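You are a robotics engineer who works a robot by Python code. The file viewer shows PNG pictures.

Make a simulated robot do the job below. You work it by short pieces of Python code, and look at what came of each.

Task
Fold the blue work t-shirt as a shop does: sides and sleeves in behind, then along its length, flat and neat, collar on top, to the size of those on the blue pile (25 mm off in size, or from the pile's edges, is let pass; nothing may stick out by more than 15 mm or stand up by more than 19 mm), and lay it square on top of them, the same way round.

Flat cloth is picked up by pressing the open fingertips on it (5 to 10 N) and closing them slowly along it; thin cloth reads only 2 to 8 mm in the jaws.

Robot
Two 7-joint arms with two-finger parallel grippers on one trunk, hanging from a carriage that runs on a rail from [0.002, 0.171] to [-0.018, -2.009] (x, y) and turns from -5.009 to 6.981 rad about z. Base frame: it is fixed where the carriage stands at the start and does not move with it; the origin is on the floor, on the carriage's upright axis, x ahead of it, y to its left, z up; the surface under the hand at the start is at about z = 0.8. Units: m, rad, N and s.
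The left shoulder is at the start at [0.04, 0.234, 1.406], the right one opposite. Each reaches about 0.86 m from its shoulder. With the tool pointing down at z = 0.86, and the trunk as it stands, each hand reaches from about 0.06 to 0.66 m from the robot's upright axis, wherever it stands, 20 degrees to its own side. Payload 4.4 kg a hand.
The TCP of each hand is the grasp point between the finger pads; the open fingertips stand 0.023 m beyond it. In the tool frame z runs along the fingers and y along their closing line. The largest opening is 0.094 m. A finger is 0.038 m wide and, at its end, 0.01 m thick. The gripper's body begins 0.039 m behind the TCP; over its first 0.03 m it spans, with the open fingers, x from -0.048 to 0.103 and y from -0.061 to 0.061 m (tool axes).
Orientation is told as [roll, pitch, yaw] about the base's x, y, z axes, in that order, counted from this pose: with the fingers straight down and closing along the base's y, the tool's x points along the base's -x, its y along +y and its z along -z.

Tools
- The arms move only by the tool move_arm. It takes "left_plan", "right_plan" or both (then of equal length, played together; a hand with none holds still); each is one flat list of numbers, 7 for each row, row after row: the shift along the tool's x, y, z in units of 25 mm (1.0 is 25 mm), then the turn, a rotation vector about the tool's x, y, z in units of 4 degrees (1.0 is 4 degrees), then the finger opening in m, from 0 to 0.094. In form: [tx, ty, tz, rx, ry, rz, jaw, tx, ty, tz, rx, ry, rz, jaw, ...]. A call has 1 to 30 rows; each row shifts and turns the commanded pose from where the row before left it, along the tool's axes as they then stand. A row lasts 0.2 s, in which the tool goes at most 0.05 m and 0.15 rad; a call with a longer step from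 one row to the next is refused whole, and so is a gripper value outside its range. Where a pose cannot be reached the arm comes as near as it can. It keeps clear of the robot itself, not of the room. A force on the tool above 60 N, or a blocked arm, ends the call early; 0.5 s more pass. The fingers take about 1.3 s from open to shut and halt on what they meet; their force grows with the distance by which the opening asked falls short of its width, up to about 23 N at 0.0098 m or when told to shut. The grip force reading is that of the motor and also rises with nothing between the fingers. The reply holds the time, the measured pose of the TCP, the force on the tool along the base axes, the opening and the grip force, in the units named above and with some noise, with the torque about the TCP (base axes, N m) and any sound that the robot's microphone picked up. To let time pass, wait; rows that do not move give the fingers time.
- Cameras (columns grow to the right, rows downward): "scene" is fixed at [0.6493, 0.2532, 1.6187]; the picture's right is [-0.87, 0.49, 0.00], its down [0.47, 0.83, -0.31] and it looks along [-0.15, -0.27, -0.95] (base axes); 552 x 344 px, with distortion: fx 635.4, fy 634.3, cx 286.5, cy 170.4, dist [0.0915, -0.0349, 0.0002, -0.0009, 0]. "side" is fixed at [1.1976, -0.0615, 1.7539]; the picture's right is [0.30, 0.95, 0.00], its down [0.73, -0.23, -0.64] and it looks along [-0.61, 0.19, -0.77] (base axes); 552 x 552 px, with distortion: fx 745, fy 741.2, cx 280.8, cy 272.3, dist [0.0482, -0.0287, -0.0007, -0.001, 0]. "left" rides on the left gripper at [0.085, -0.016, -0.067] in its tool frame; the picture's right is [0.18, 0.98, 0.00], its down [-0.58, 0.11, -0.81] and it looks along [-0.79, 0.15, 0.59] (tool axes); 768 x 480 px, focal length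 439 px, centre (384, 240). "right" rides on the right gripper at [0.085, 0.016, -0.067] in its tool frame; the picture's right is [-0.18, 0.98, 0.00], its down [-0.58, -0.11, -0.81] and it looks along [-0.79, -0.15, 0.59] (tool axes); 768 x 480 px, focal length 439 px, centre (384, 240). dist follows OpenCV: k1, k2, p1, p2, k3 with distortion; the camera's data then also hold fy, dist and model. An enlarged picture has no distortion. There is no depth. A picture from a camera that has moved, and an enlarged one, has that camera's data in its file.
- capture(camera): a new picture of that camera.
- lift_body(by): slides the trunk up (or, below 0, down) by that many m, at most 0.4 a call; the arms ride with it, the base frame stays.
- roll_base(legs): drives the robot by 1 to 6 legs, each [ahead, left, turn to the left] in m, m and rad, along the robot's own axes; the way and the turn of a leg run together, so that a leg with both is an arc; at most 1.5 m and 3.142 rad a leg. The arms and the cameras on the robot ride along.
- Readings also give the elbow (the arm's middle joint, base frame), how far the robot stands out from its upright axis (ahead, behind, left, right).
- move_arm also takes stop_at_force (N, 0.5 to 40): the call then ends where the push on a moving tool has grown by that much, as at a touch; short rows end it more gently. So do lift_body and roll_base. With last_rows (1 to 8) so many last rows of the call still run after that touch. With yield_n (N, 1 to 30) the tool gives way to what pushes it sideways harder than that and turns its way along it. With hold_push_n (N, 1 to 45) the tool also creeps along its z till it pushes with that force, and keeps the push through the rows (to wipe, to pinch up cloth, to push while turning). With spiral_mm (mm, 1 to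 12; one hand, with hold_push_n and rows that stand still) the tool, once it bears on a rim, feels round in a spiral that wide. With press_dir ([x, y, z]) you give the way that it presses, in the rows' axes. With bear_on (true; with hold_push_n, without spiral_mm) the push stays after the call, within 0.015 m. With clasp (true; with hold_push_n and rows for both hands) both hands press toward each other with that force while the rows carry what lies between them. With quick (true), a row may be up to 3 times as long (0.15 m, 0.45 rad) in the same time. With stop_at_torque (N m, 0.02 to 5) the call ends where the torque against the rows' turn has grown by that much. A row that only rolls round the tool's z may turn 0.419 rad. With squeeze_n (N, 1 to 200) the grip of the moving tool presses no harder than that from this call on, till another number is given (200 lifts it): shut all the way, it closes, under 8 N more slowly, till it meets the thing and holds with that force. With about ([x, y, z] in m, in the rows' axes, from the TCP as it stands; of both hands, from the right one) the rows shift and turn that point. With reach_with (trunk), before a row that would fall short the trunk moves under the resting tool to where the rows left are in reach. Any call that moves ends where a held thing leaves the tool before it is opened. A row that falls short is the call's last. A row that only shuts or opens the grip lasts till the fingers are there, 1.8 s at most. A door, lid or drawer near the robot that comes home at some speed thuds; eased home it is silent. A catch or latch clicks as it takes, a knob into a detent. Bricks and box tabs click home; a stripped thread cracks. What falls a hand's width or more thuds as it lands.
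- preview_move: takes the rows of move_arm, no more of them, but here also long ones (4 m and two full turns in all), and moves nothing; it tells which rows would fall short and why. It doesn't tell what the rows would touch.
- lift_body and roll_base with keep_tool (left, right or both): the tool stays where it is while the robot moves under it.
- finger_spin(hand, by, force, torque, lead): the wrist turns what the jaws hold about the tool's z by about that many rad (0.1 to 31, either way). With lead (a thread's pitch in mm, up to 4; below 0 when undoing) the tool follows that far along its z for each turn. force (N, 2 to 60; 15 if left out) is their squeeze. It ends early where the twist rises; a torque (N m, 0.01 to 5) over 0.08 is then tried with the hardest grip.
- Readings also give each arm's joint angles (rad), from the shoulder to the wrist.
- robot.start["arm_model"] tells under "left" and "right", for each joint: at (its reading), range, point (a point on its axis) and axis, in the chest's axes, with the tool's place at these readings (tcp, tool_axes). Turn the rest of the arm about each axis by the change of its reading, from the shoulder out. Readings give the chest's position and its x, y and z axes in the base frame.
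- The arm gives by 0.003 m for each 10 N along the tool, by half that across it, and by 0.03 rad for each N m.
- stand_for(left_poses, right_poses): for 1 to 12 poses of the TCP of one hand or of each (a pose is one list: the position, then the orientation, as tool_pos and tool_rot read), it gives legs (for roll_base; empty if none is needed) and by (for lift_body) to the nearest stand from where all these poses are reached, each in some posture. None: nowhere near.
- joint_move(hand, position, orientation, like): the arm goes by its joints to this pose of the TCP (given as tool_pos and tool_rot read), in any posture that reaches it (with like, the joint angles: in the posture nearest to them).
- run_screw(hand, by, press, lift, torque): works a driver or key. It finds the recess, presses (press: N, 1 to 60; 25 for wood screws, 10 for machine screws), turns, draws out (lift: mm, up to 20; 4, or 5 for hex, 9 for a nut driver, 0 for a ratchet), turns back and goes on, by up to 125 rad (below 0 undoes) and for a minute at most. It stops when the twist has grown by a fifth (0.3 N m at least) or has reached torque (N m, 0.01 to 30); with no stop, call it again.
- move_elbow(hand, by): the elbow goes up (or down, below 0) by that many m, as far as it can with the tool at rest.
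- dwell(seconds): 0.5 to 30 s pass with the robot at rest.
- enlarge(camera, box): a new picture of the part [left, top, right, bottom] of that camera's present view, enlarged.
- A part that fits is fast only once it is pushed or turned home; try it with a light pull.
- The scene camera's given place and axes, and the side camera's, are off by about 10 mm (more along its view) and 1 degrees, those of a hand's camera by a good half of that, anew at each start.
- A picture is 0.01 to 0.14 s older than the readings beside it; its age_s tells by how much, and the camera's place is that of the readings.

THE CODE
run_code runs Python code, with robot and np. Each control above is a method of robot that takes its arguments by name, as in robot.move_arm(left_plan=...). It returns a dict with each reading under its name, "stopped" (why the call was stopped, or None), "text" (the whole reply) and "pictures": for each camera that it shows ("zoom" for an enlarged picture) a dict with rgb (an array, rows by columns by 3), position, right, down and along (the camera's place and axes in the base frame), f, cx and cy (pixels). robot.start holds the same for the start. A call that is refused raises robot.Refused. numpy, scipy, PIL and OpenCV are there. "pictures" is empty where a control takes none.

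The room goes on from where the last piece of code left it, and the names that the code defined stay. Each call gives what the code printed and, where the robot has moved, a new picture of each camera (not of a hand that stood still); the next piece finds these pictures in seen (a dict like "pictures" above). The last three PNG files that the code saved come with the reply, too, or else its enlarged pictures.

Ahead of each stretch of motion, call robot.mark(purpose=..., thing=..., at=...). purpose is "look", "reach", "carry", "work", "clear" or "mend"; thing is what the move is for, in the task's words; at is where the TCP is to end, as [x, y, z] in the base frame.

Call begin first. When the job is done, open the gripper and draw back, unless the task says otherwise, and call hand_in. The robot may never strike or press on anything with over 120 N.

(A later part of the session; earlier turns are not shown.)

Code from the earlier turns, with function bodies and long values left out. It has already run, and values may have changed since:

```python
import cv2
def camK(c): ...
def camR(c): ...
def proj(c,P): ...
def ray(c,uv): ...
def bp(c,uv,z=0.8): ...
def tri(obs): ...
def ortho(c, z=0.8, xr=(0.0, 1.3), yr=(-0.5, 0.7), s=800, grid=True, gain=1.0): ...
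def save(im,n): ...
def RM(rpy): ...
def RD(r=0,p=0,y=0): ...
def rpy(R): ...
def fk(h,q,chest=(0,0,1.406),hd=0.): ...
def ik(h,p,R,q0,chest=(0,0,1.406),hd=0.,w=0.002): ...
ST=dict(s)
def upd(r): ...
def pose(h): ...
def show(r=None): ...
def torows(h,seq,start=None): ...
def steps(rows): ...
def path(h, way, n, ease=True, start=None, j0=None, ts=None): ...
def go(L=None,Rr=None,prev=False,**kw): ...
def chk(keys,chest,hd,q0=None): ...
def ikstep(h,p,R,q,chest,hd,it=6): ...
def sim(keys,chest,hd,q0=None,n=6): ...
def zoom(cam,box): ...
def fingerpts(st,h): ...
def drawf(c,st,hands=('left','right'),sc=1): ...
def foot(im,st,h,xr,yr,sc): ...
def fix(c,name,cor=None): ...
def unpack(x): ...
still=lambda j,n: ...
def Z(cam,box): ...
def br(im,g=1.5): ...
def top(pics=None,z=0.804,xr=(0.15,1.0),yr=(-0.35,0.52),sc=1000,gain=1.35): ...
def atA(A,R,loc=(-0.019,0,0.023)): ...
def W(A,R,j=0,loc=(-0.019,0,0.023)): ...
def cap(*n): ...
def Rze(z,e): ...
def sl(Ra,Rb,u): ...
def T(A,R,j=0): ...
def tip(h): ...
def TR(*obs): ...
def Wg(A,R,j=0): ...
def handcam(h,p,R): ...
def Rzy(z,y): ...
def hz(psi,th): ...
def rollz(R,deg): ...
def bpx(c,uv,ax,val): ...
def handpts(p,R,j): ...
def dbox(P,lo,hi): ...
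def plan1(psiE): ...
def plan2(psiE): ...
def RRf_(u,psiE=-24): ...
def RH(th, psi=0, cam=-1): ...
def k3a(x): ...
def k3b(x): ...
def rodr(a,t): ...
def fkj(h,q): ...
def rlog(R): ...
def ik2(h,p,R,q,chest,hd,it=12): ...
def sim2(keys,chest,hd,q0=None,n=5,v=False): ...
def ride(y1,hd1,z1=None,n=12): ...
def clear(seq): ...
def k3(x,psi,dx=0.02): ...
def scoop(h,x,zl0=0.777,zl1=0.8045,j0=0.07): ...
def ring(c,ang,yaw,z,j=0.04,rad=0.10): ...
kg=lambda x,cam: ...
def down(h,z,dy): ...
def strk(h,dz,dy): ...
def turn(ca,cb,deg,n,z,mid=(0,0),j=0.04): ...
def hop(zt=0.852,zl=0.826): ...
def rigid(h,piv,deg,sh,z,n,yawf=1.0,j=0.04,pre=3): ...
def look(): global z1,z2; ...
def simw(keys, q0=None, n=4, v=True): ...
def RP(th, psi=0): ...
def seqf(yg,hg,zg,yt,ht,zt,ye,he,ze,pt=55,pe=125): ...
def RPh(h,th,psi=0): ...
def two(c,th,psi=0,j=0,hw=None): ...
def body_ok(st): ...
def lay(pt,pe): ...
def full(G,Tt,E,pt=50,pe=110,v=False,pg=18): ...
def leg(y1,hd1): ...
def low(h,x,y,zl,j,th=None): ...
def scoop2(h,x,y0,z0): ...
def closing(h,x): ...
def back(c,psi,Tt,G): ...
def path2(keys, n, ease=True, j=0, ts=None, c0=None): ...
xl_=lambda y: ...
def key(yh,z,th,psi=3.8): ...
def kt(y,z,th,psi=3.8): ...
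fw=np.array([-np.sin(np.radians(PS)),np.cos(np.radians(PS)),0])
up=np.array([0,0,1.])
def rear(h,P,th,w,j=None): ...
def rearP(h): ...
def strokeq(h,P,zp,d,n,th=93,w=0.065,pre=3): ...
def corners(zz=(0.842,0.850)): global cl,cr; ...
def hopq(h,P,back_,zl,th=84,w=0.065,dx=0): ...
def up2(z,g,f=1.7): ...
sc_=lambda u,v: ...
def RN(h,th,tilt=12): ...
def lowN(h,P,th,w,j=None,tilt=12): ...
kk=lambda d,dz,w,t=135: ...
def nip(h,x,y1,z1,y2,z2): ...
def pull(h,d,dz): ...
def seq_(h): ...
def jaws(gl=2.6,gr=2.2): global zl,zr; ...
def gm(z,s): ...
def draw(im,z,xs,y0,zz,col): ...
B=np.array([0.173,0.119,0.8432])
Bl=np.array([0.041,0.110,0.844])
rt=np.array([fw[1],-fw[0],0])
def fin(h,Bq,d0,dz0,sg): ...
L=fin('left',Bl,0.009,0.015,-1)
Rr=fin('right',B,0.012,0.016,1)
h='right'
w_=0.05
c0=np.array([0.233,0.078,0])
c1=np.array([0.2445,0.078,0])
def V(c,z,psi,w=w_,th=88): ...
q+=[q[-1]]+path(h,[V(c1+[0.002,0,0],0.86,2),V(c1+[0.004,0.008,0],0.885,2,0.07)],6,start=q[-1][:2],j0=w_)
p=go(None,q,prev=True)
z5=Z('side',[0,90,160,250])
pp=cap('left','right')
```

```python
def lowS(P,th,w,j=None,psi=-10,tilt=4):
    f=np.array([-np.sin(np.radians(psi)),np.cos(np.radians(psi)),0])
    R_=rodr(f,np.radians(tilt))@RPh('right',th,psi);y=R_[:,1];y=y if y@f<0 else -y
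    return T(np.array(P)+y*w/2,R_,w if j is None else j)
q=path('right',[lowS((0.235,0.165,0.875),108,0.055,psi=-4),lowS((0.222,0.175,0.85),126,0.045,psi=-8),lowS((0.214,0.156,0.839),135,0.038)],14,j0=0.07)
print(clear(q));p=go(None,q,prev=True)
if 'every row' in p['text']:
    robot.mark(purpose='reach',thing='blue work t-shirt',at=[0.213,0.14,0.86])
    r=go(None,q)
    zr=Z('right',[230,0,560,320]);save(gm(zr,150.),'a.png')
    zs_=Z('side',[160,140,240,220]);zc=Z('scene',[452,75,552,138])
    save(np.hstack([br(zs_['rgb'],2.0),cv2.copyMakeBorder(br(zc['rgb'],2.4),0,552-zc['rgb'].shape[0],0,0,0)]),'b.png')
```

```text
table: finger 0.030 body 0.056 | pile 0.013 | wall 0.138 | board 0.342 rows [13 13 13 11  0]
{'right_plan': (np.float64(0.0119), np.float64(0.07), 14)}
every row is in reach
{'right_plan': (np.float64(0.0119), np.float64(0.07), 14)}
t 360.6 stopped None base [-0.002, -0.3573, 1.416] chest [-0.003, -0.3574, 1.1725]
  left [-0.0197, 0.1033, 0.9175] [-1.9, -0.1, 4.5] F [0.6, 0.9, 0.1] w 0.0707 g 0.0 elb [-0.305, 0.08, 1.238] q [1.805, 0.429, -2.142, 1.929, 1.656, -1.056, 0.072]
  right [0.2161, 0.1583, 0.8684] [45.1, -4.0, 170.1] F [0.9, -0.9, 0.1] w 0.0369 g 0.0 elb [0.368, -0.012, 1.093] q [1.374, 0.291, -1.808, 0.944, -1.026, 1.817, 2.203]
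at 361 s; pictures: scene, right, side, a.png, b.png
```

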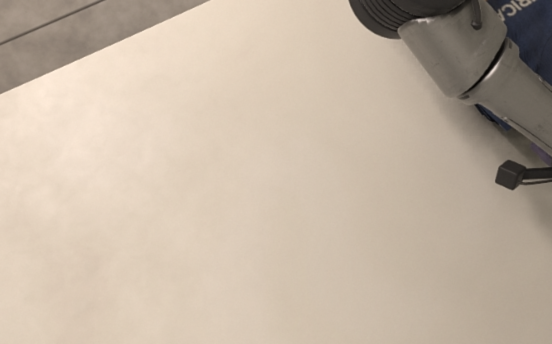

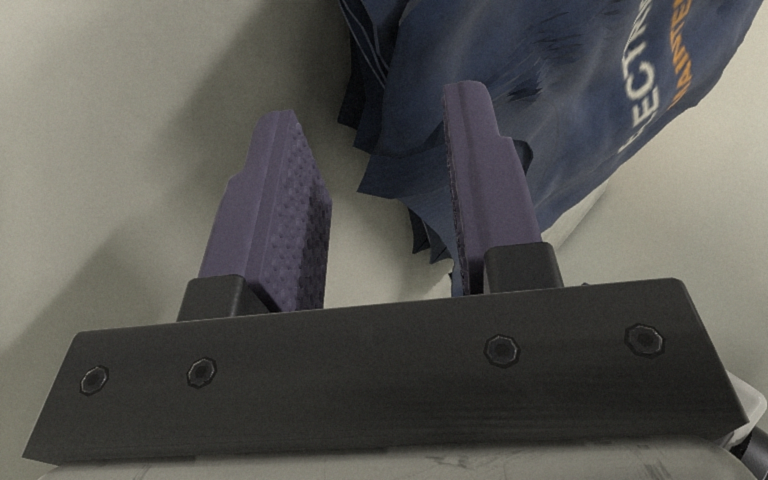

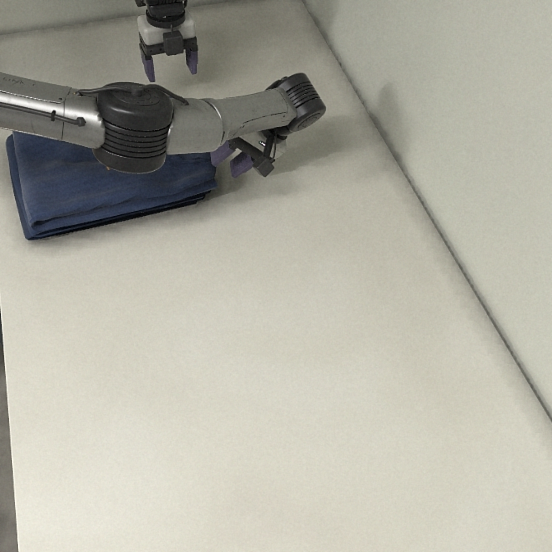

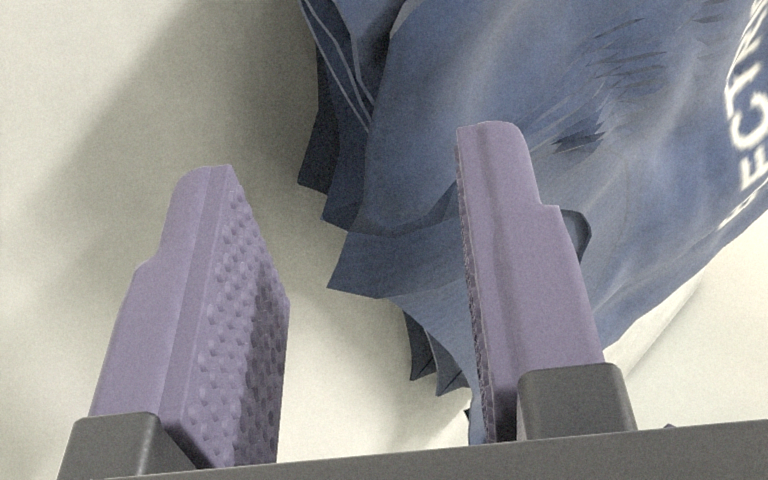

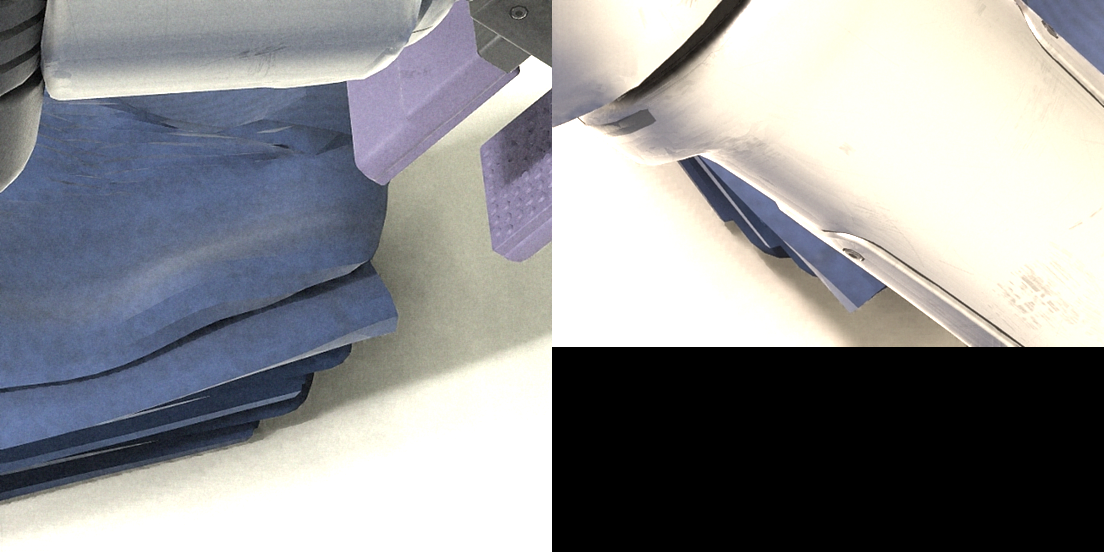

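```python
show()
```

```text
t 360.6 stopped None base [-0.002, -0.3573, 1.416] chest [-0.003, -0.3574, 1.1725]
  left [-0.0197, 0.1033, 0.9175] [-1.9, -0.1, 4.5] F [0.6, 0.9, 0.1] w 0.0707 g 0.0 elb [-0.305, 0.08, 1.238] q [1.805, 0.429, -2.142, 1.929, 1.656, -1.056, 0.072]
  right [0.2161, 0.1583, 0.8684] [45.1, -4.0, 170.1] F [0.9, -0.9, 0.1] w 0.0369 g 0.0 elb [0.368, -0.012, 1.093] q [1.374, 0.291, -1.808, 0.944, -1.026, 1.817, 2.203]
at 361 s; pictures: none, as the robot has not moved
```

```python
pp=cap('left','right','side','scene')
save(br(pp['right']['rgb'],2.0),'a.png')
save(np.hstack([br(pp['side']['rgb'],1.3),np.vstack([br(pp['scene']['rgb'],1.3),np.zeros((208,552,3),np.uint8)])]),'b.png')
save(br(pp['left']['rgb'],2.4),'c.png')
```

```text
at 361 s; pictures: a.png, b.png, c.png
```

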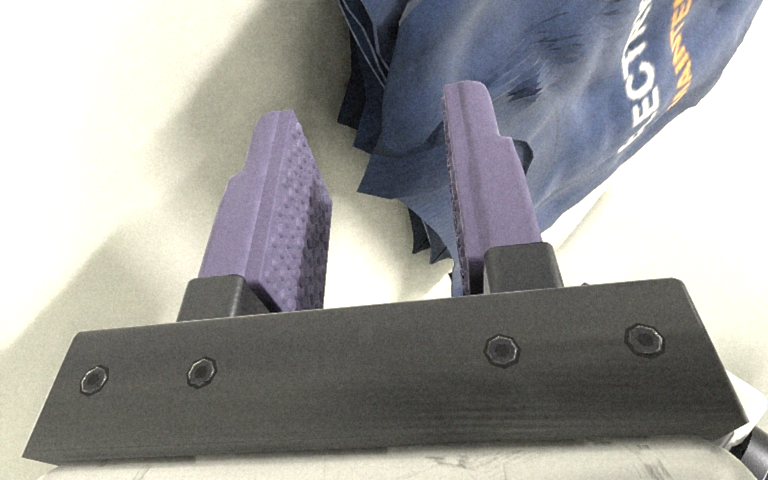

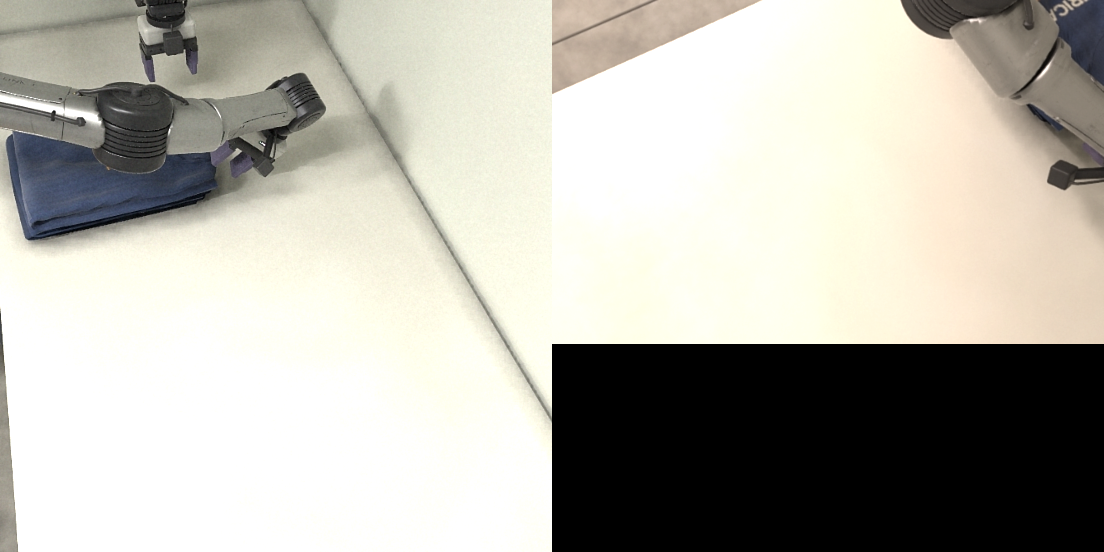

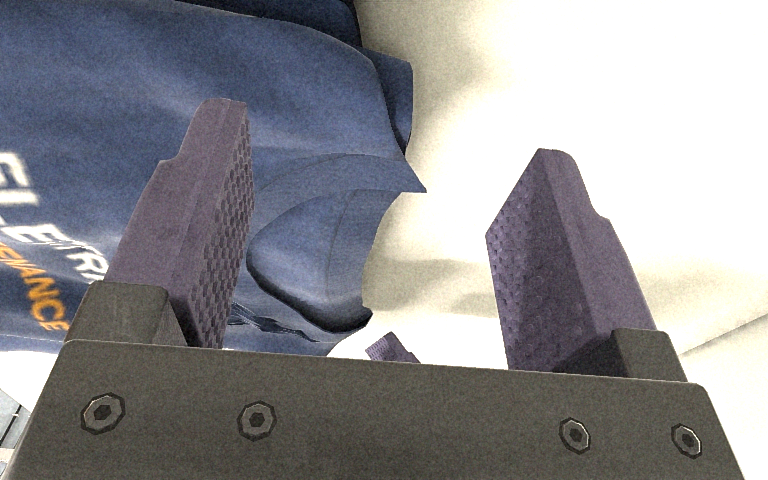

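```python
zr=Z('right',[260,0,560,260]);zs=Z('side',[150,120,260,230])
save(gm(zr,150),'a.png');save(gm(zs,150),'b.png')
corners_img=None
c=fix(pp['right'],'right')
save(np.hstack([ortho(zr,z,(0.14,0.28),(0.03,0.17),3500,gain=2.2) for z in (0.835,0.845)]),'c.png')
print(zr['rgb'].shape,zs['rgb'].shape)
```

```text
(480, 768, 3) (552, 552, 3)
at 361 s; pictures: a.png, b.png, c.png
```

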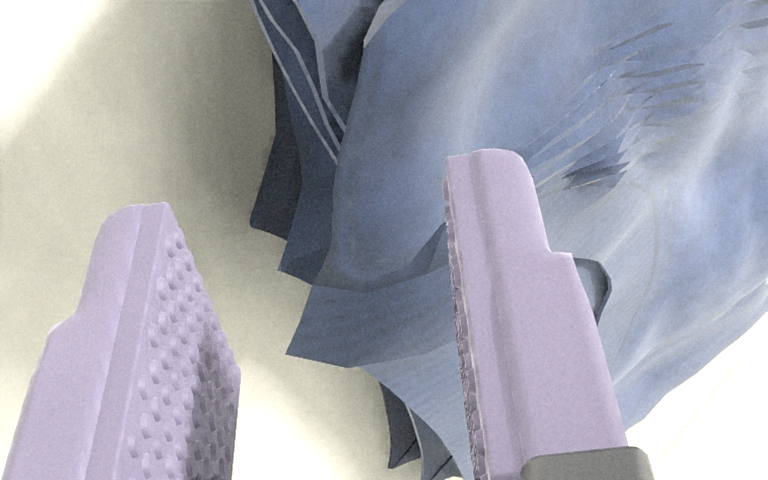

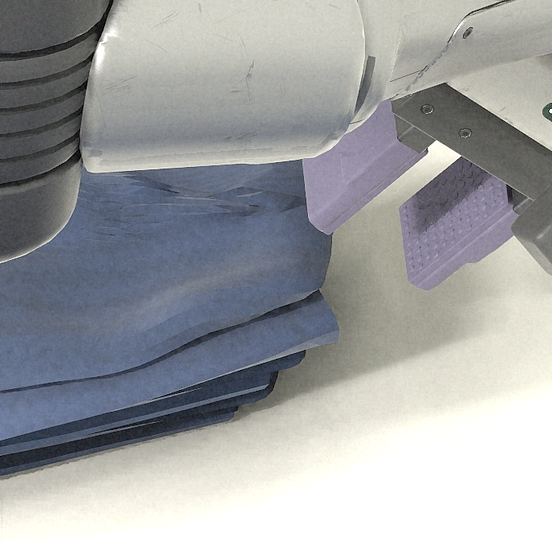

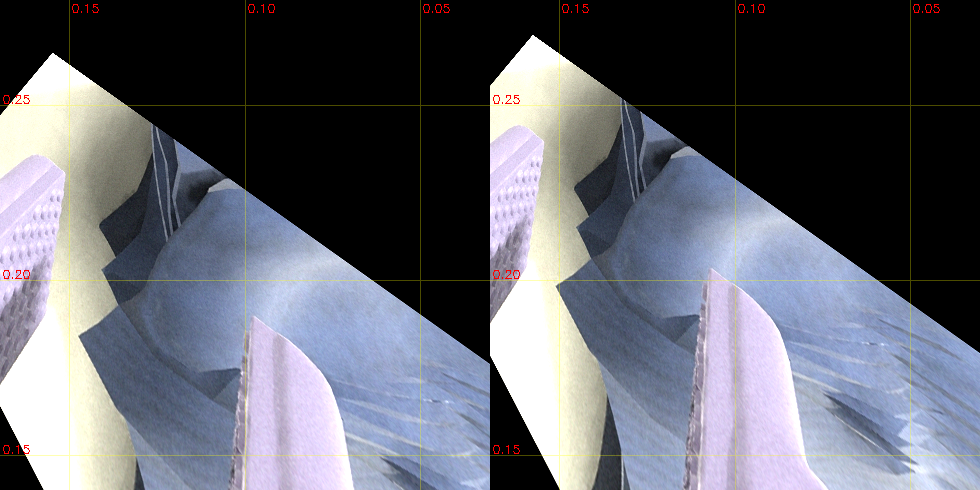

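```python
seam=np.array([[364,45],[356,90],[346,130],[338,170],[333,210],[331,250],[336,282]],float)
zl=Z('left',[270,270,430,370])
A=gm(zs,150).copy();B=gm(zl,110).copy()
for z,col in ((0.830,(255,0,0)),(0.838,(0,255,0)),(0.846,(255,255,0)),(0.854,(255,0,255))):
    P=bp(zr,seam,z);print(z,P[:,:2].round(3).tolist())
    for im,c in((A,zs),(B,zl)):
        for u in proj(c,P): cv2.circle(im,(int(u[0]),int(u[1])),2,col,-1)
save(cv2.resize(A[170:400,220:450],None,fx=4,fy=4,interpolation=cv2.INTER_CUBIC),'a.png');save(B,'b.png');save(gm(zl,110),'c.png')
```

```text
0.83 [[0.221, 0.106], [0.215, 0.111], [0.21, 0.115], [0.204, 0.119], [0.197, 0.123], [0.189, 0.127], [0.181, 0.128]]
0.838 [[0.228, 0.113], [0.223, 0.116], [0.218, 0.12], [0.213, 0.124], [0.207, 0.128], [0.2, 0.131], [0.192, 0.133]]
0.846 [[0.236, 0.119], [0.231, 0.122], [0.227, 0.126], [0.222, 0.13], [0.217, 0.133], [0.21, 0.136], [0.203, 0.137]]
0.854 [[0.244, 0.125], [0.239, 0.128], [0.235, 0.132], [0.231, 0.135], [0.226, 0.138], [0.22, 0.14], [0.214, 0.142]]
at 361 s; pictures: a.png, b.png, c.png
```

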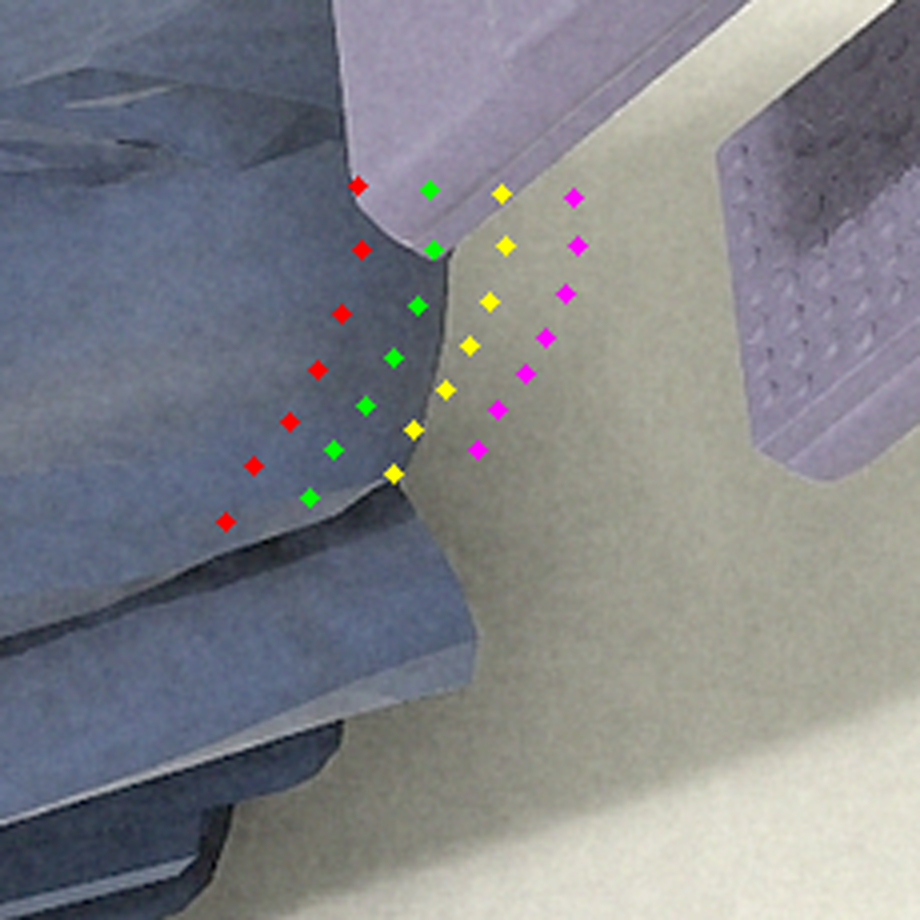

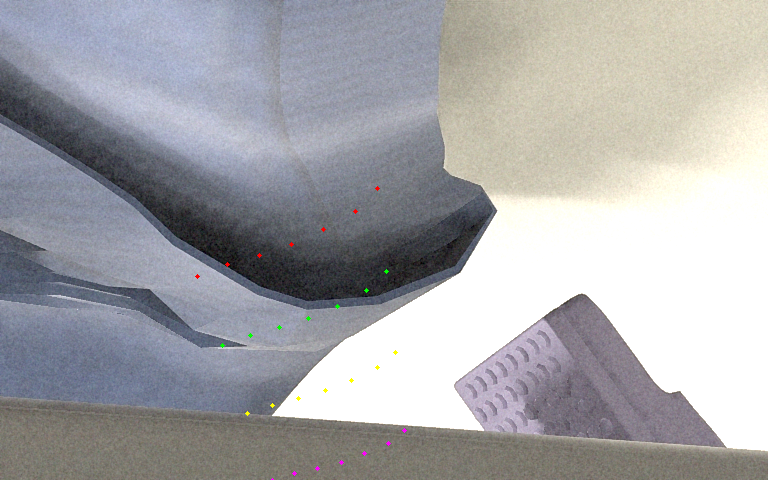

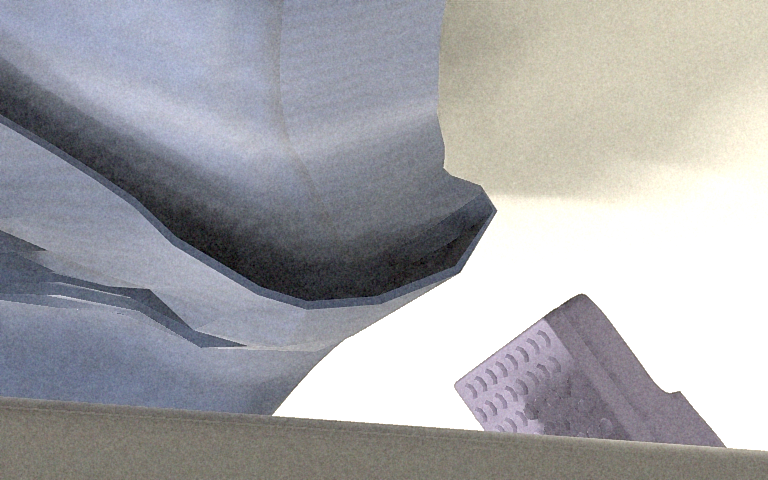

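```python
way=[lowS((0.2165,0.141,0.8325),135,0.038),lowS((0.215,0.131,0.834),135,0.038),lowS((0.214,0.127,0.841),135,0.038),lowS((0.213,0.123,0.8445),135,0.038)]
seq=path('right',way,9,j0=0.038)
p=go(Rr=seq,prev=True)
if 'every row' in p['text']:
    robot.mark(purpose='reach',thing='blue work t-shirt',at=[float(v) for v in seq[-1][0]])
    go(Rr=seq)
    zr=Z('right',[240,0,520,240]);zs=Z('side',[170,130,250,210])
    save(gm(zr,150),'a.png');save(gm(zs,150),'b.png');save(gm(Z('left',[250,270,430,370]),110),'c.png')
```

```text
{'right_plan': (np.float64(0.006), np.float64(0.001), 9)}
every row is in reach
{'right_plan': (np.float64(0.006), np.float64(0.001), 9)}
t 362.7 stopped None base [-0.002, -0.3573, 1.416] chest [-0.0029, -0.3574, 1.1725]
  left [-0.0196, 0.1032, 0.9175] [-1.9, -0.1, 4.5] F [0.3, 0.5, -0.1] w 0.0707 g 0.1 elb [-0.305, 0.08, 1.238] q [1.805, 0.429, -2.142, 1.929, 1.656, -1.056, 0.072]
  right [0.2166, 0.1261, 0.8739] [45.0, -4.0, 169.7] F [1.5, -1.3, -3.1] w 0.0369 g 0.1 elb [0.403, -0.026, 1.1] q [1.386, 0.394, -1.805, 1.166, -1.016, 1.751, 2.313]
at 363 s; pictures: scene, right, side, a.png, b.png, c.png
```

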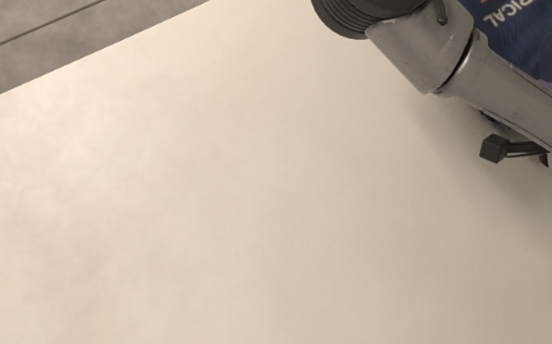

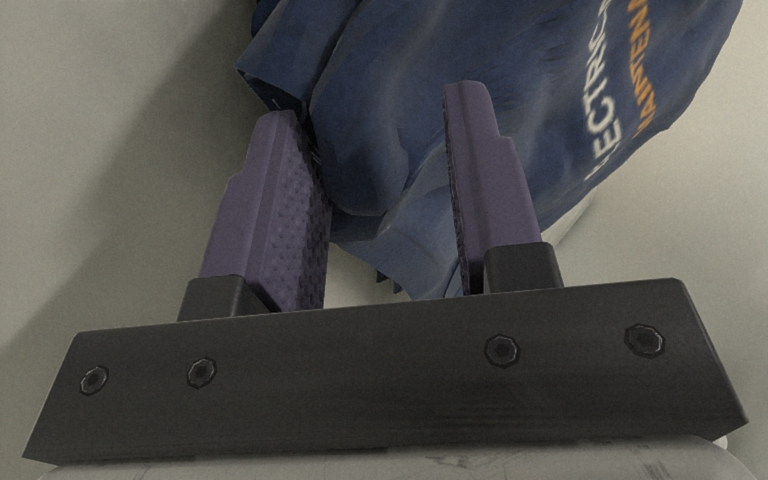

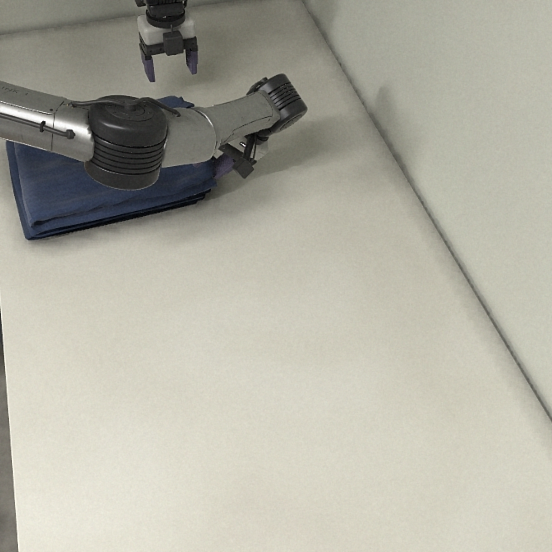

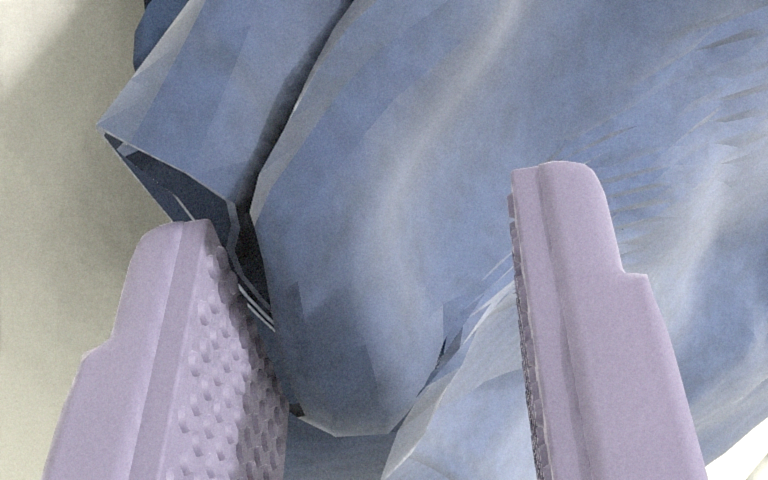

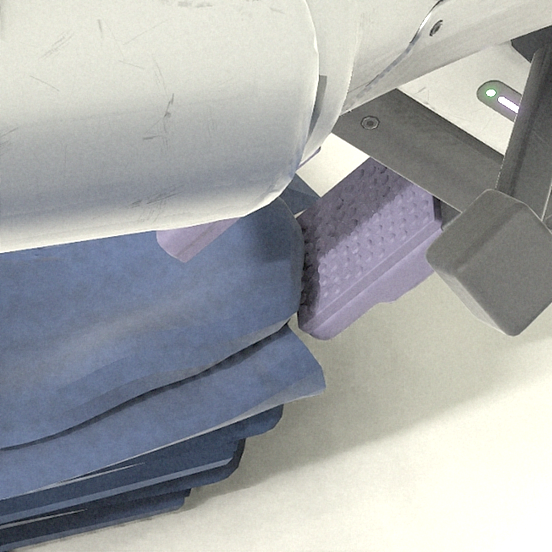

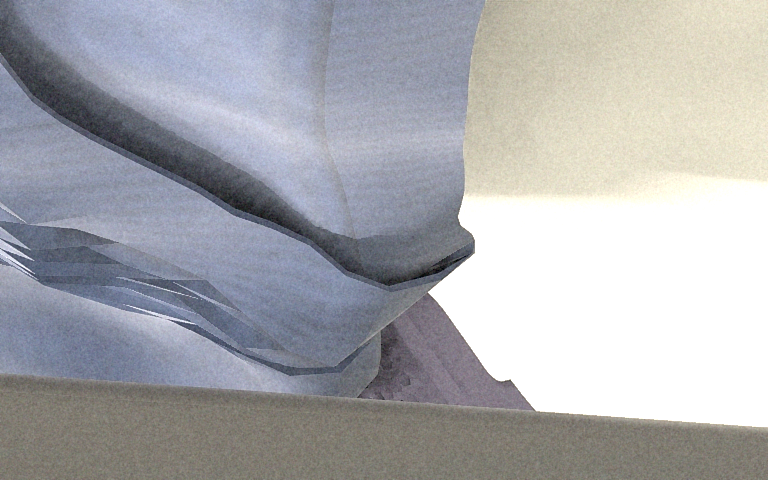

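```python
def tri2(c1,u1,c2,u2):
    a=ray(c1,np.array([u1],float))[0];b=ray(c2,np.array([u2],float))[0];p=np.array(c1['position']);q=np.array(c2['position'])
    s,t=np.linalg.lstsq(np.c_[a,-b],q-p,rcond=None)[0]
    return (p+s*a).round(4),round(float(np.linalg.norm(p+s*a-q-t*b)),4)
print('finger corner',tri2(zr,(210,224),zs,(299,324)))
print('chest corner',tri2(zr,(252,212),zs,(289,321)))
print('hem corner',tri2(zr,(99,126),zs,(326,389)))
print('hem top',tri2(zr,(230,200),zs,(290,328)))
p,R=pose('right');w=ST['right_gripper_width']
for sy in(-1,1):
  for sx in(-1,0,1): print(sy,sx,(p+R@np.array([0.019*sx,sy*w/2,0.023])).round(4),proj(zr,(p+R@np.array([0.019*sx,sy*w/2,0.023]))[None]).round(0),proj(zs,(p+R@np.array([0.019*sx,sy*w/2,0.023]))[None]).round(0))
z2=Z('right',[280,60,400,180]);save(gm(z2,110),'a.png')
z3=Z('side',[195,160,235,200]);save(gm(z3,130),'b.png')
```

```text
finger corner (array([0.2314, 0.1199, 0.842 ]), 0.0008)
chest corner (array([0.2338, 0.1164, 0.8483]), 0.0009)
hem corner (array([0.2458, 0.1221, 0.8331]), 0.0007)
hem top (array([0.2342, 0.1168, 0.8446]), 0.0003)
-1 -1 [0.1954 0.1267 0.846 ] [[293. 413.]] [[291. 220.]]
-1 0 [0.214  0.1233 0.8447] [[258. 329.]] [[296. 273.]]
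-1 1 [0.2327 0.1199 0.8433] [[212. 222.]] [[301. 326.]]
1 -1 [0.1925 0.1007 0.872 ] [[522. 384.]] [[184. 157.]]
1 0 [0.2111 0.0973 0.8707] [[513. 293.]] [[188. 210.]]
1 1 [0.2298 0.0939 0.8693] [[502. 176.]] [[192. 264.]]
at 363 s; pictures: a.png, b.png
```

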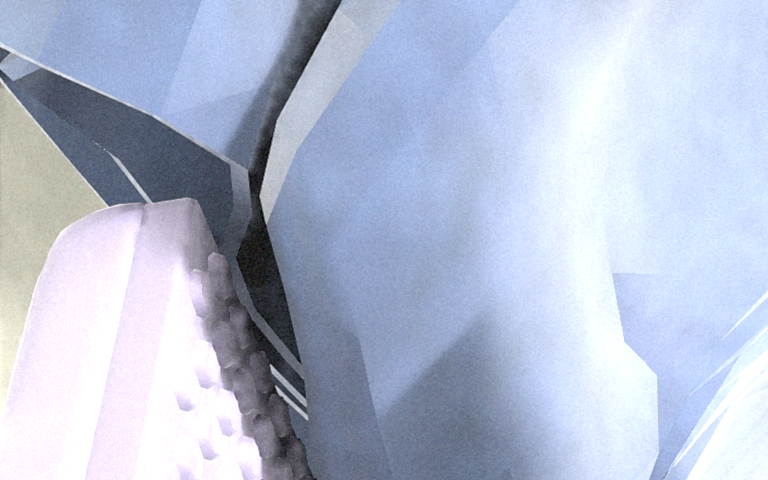

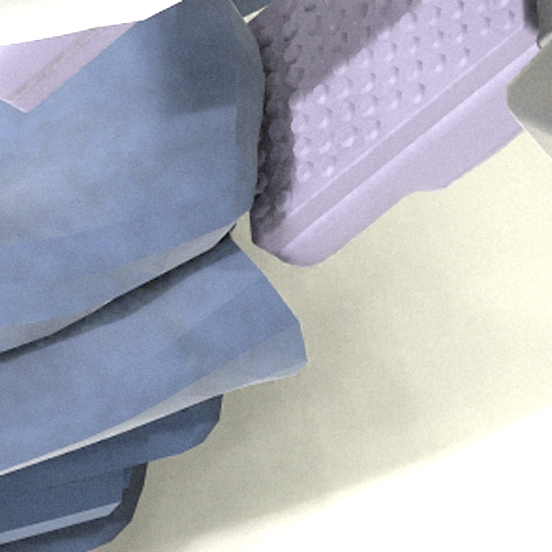

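```python
way=[lowS((0.2135,0.1245,0.849),135,0.038),lowS((0.213,0.121,0.8525),135,0.038)]
seq=path('right',way,4,j0=0.038)
robot.mark(purpose='reach',thing='blue work t-shirt',at=[float(v) for v in seq[-1][0]])
go(Rr=seq)
zr=Z('right',[240,20,460,240]);zs=Z('side',[185,150,245,210])
save(gm(zr,120),'a.png');save(gm(zs,140),'b.png');save(gm(Z('left',[250,270,430,370]),110),'c.png')
```

```text
{'right_plan': (np.float64(0.0027), np.float64(0.003), 4)}
t 364.4 stopped None base [-0.002, -0.3573, 1.416] chest [-0.0029, -0.3575, 1.1725]
  left [-0.0196, 0.1031, 0.9175] [-1.9, -0.1, 4.5] F [0.3, 0.6, 0.0] w 0.0707 g 0.0 elb [-0.305, 0.08, 1.238] q [1.805, 0.429, -2.142, 1.929, 1.656, -1.056, 0.072]
  right [0.2151, 0.1231, 0.8815] [45.0, -3.9, 170.1] F [0.7, -2.6, -1.6] w 0.0369 g 0.1 elb [0.406, -0.027, 1.104] q [1.398, 0.403, -1.801, 1.194, -1.012, 1.756, 2.327]
at 365 s; pictures: scene, right, side, a.png, b.png, c.png
```

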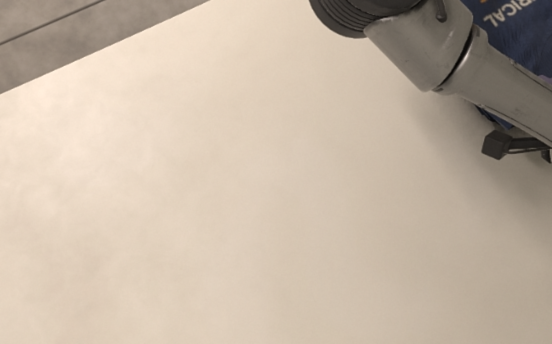

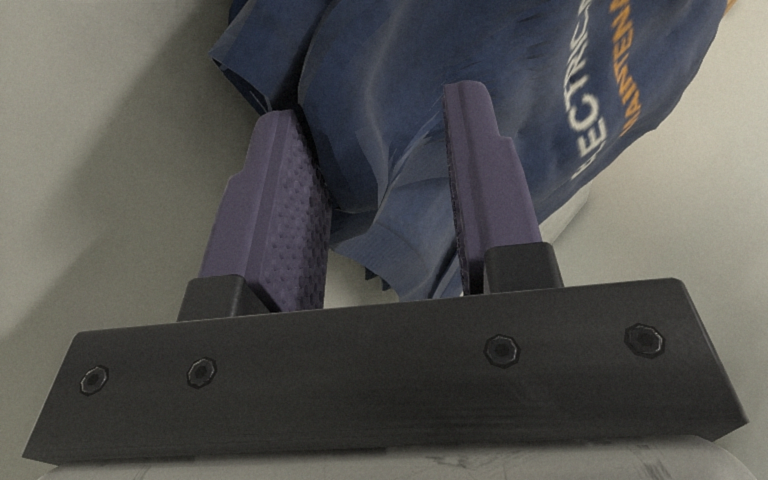

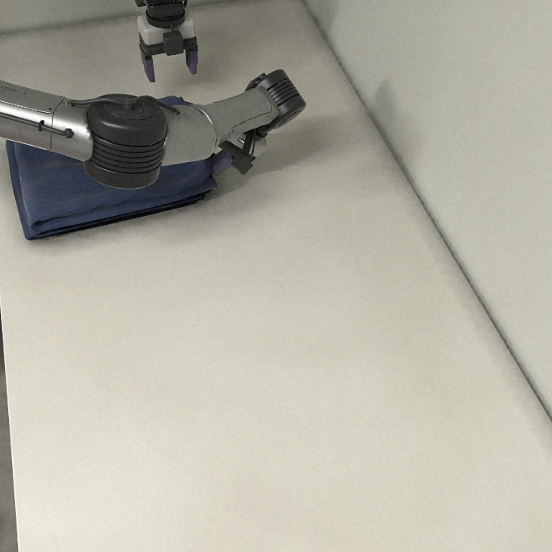

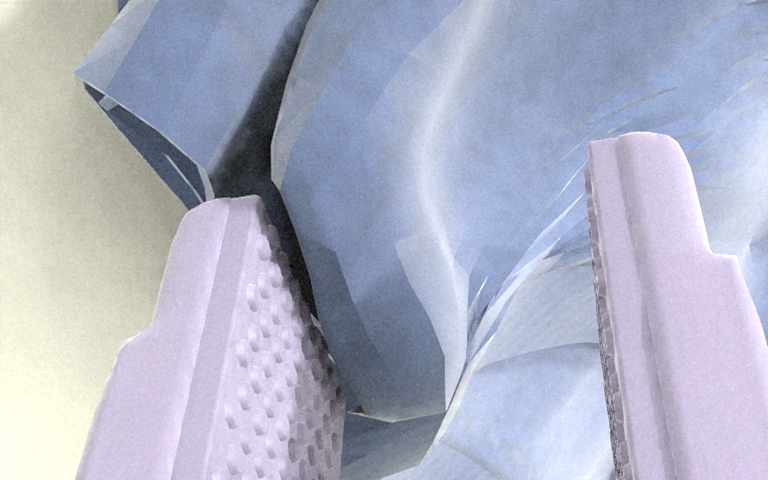

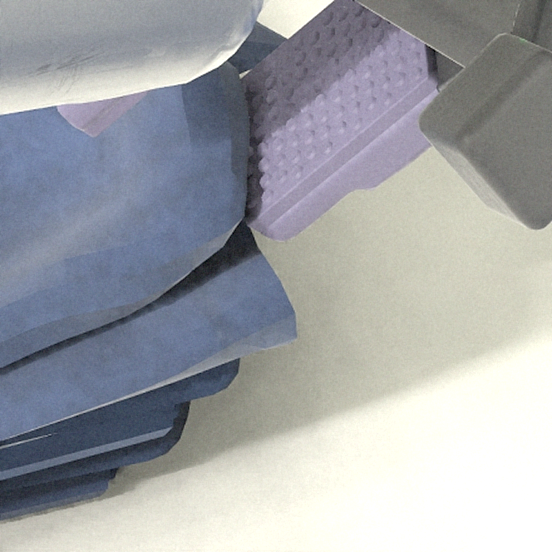

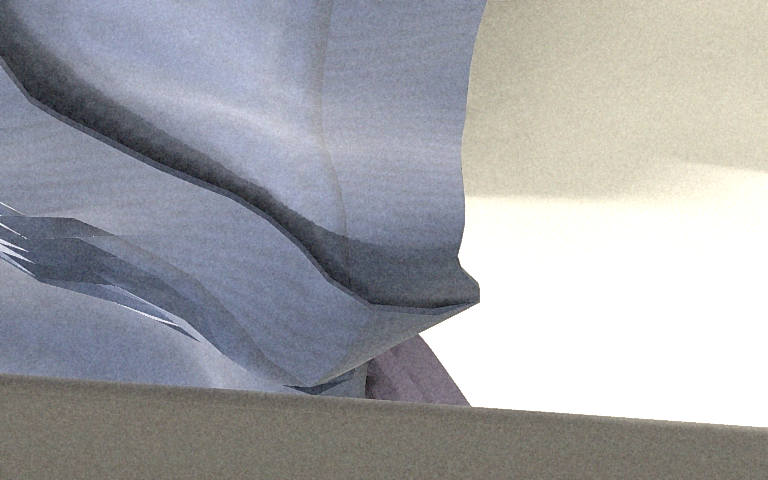

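```python
P0=np.array((0.213,0.1205,0.8525))
seq=[]
for w in (0.032,0.026,0.020,0.015,0.010,0.005):
    seq.append(lowS(P0,135,w))
seq+= [lowS(P0,135,0.003,j=0.0)]*3
robot.mark(purpose='reach',thing='blue work t-shirt',at=[float(v) for v in seq[-1][0]])
go(Rr=seq)
zr=Z('right',[260,0,500,240]);zs=Z('side',[175,140,245,210])
save(gm(zr,120),'a.png');save(gm(zs,140),'b.png');save(gm(Z('left',[250,270,430,370]),110),'c.png')
```

```text
{'right_plan': (np.float64(0.003), np.float64(0.003), 9)}
t 366.4 stopped None base [-0.002, -0.3573, 1.416] chest [-0.003, -0.3574, 1.1725]
  left [-0.0197, 0.1033, 0.9175] [-1.9, -0.1, 4.5] F [0.3, 0.6, 0.0] w 0.0707 g 0.1 elb [-0.305, 0.08, 1.238] q [1.805, 0.429, -2.142, 1.929, 1.656, -1.056, 0.072]
  right [0.2169, 0.1351, 0.8706] [45.2, -4.0, 170.2] F [-0.4, -3.6, -0.9] w 0.0023 g 23.4 elb [0.393, -0.022, 1.097] q [1.381, 0.365, -1.805, 1.101, -1.023, 1.773, 2.276]
at 367 s; pictures: scene, right, side, a.png, b.png, c.png
```

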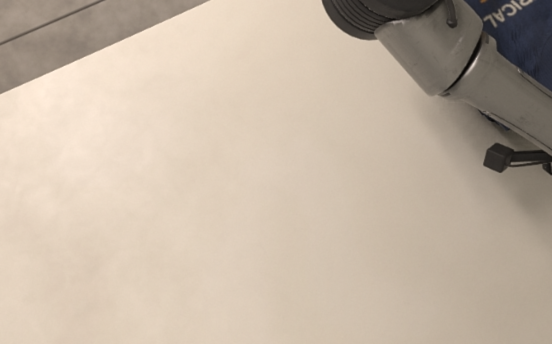

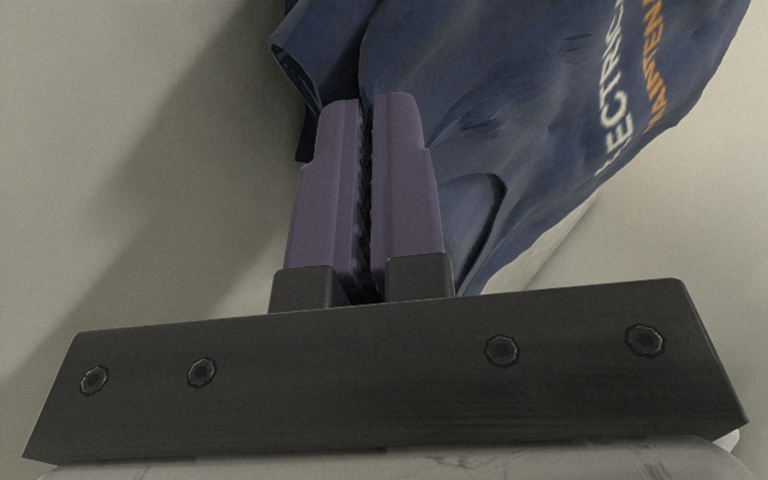

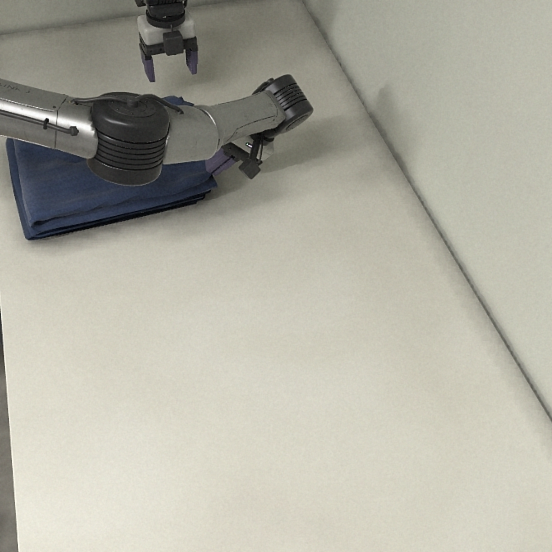

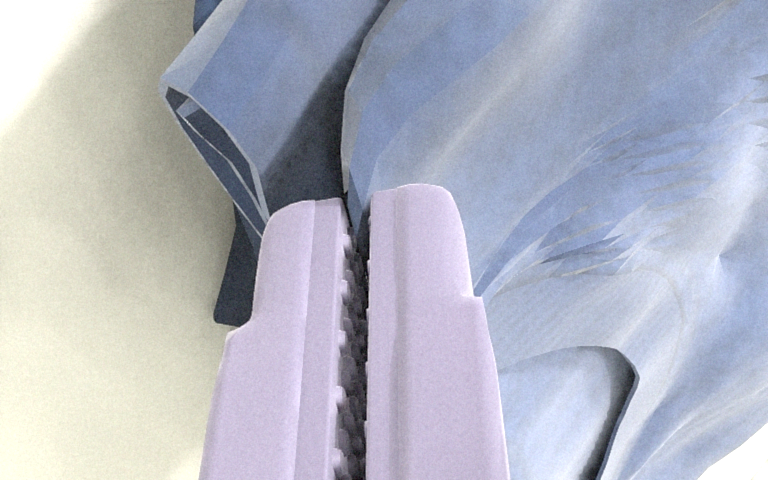

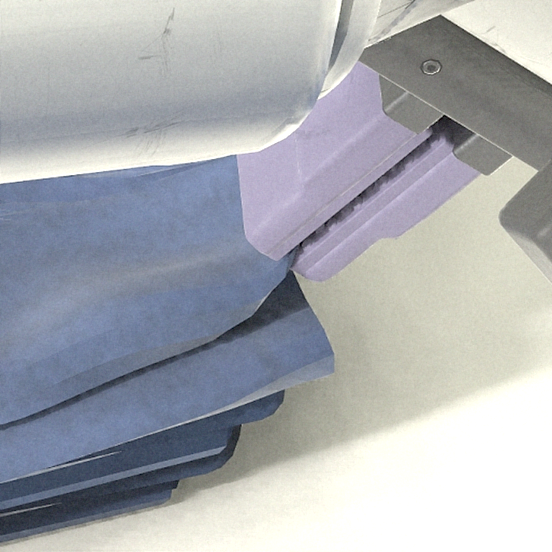

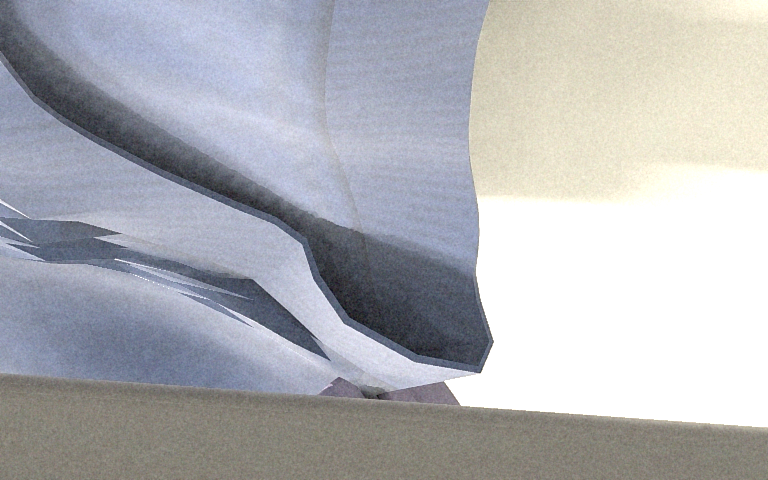

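```python
way=[lowS((0.219,0.122,0.853),135,0.003,j=0.0),lowS((0.2235,0.1235,0.8495),135,0.003,j=0.0,psi=-12,tilt=6)]
seq=path('right',way,6,j0=0.0)
robot.mark(purpose='work',thing='blue work t-shirt',at=[float(v) for v in seq[-1][0]])
go(Rr=seq)
zr=Z('right',[260,0,540,280]);zs=Z('side',[150,120,260,230])
save(gm(zr,120),'a.png');save(gm(zs,140),'b.png');save(gm(Z('left',[200,30,480,370]),110),'c.png')
```

```text
{'right_plan': (np.float64(0.0033), np.float64(0.014), 6)}
t 368.4 stopped None base [-0.002, -0.3573, 1.416] chest [-0.003, -0.3574, 1.1725]
  left [-0.0197, 0.1032, 0.9175] [-1.9, -0.1, 4.5] F [0.0, 2.1, -0.2] w 0.0707 g 0.1 elb [-0.305, 0.08, 1.238] q [1.805, 0.429, -2.142, 1.929, 1.656, -1.056, 0.072]
  right [0.2283, 0.1381, 0.8664] [45.1, -6.0, 167.7] F [0.2, -2.9, 1.6] w 0.0023 g 22.8 elb [0.402, -0.027, 1.093] q [1.365, 0.391, -1.791, 1.084, -1.009, 1.756, 2.253]
at 369 s; pictures: scene, right, side, a.png, b.png, c.png
```

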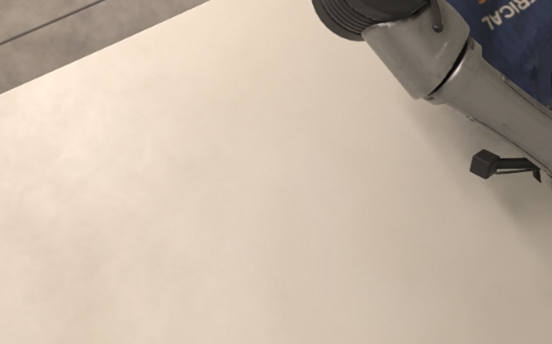

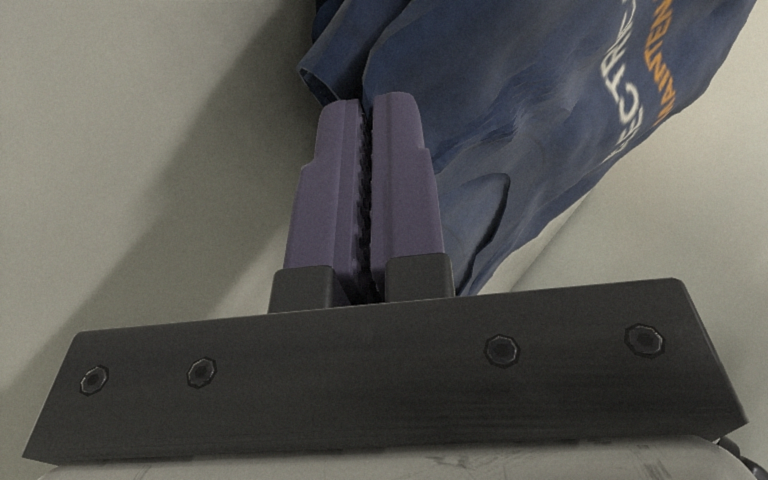

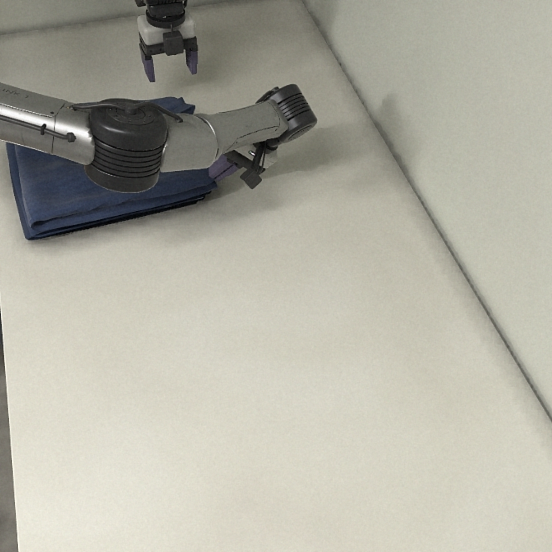

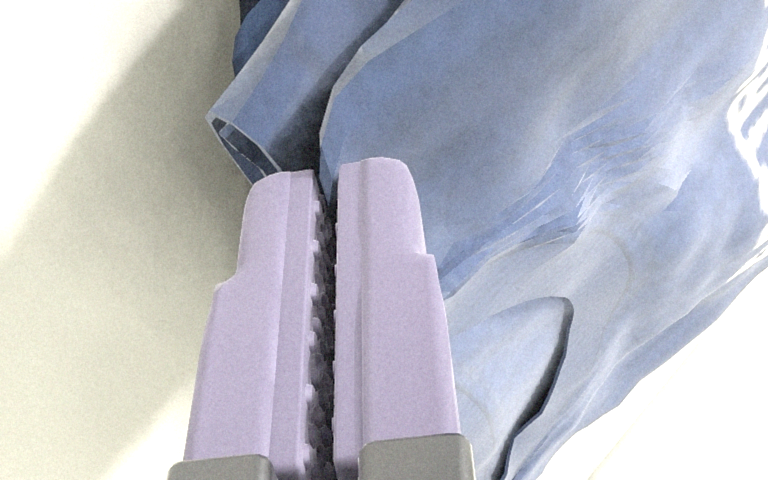

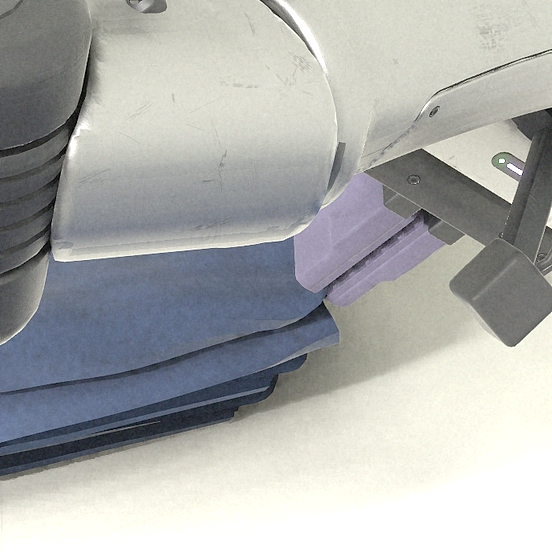

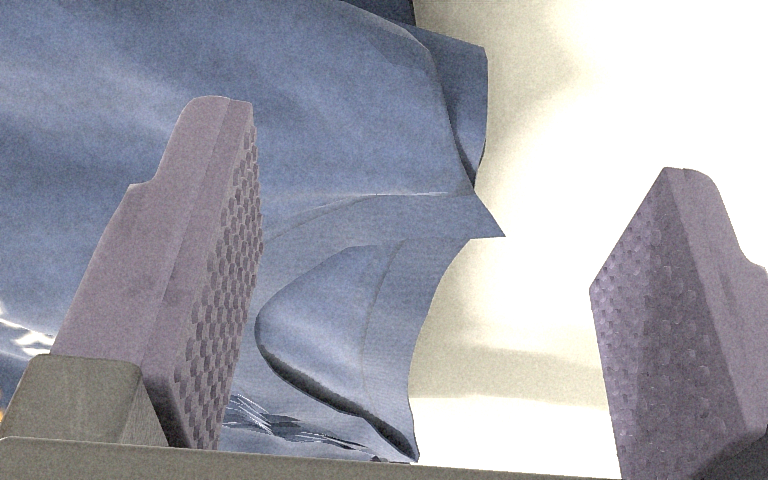

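```python
cl0=fix(pp['left'],'left')
zl=Z('left',[270,0,470,220])
save(np.hstack([ortho(cl0,0.838,(-0.06,0.08),(0.03,0.17),3500,gain=2.6),ortho(zl,0.838,(-0.06,0.08),(0.03,0.17),3500,gain=2.6)]),'a.png')
save(gm(zl,100),'b.png')
```

```text
at 369 s; pictures: a.png, b.png
```

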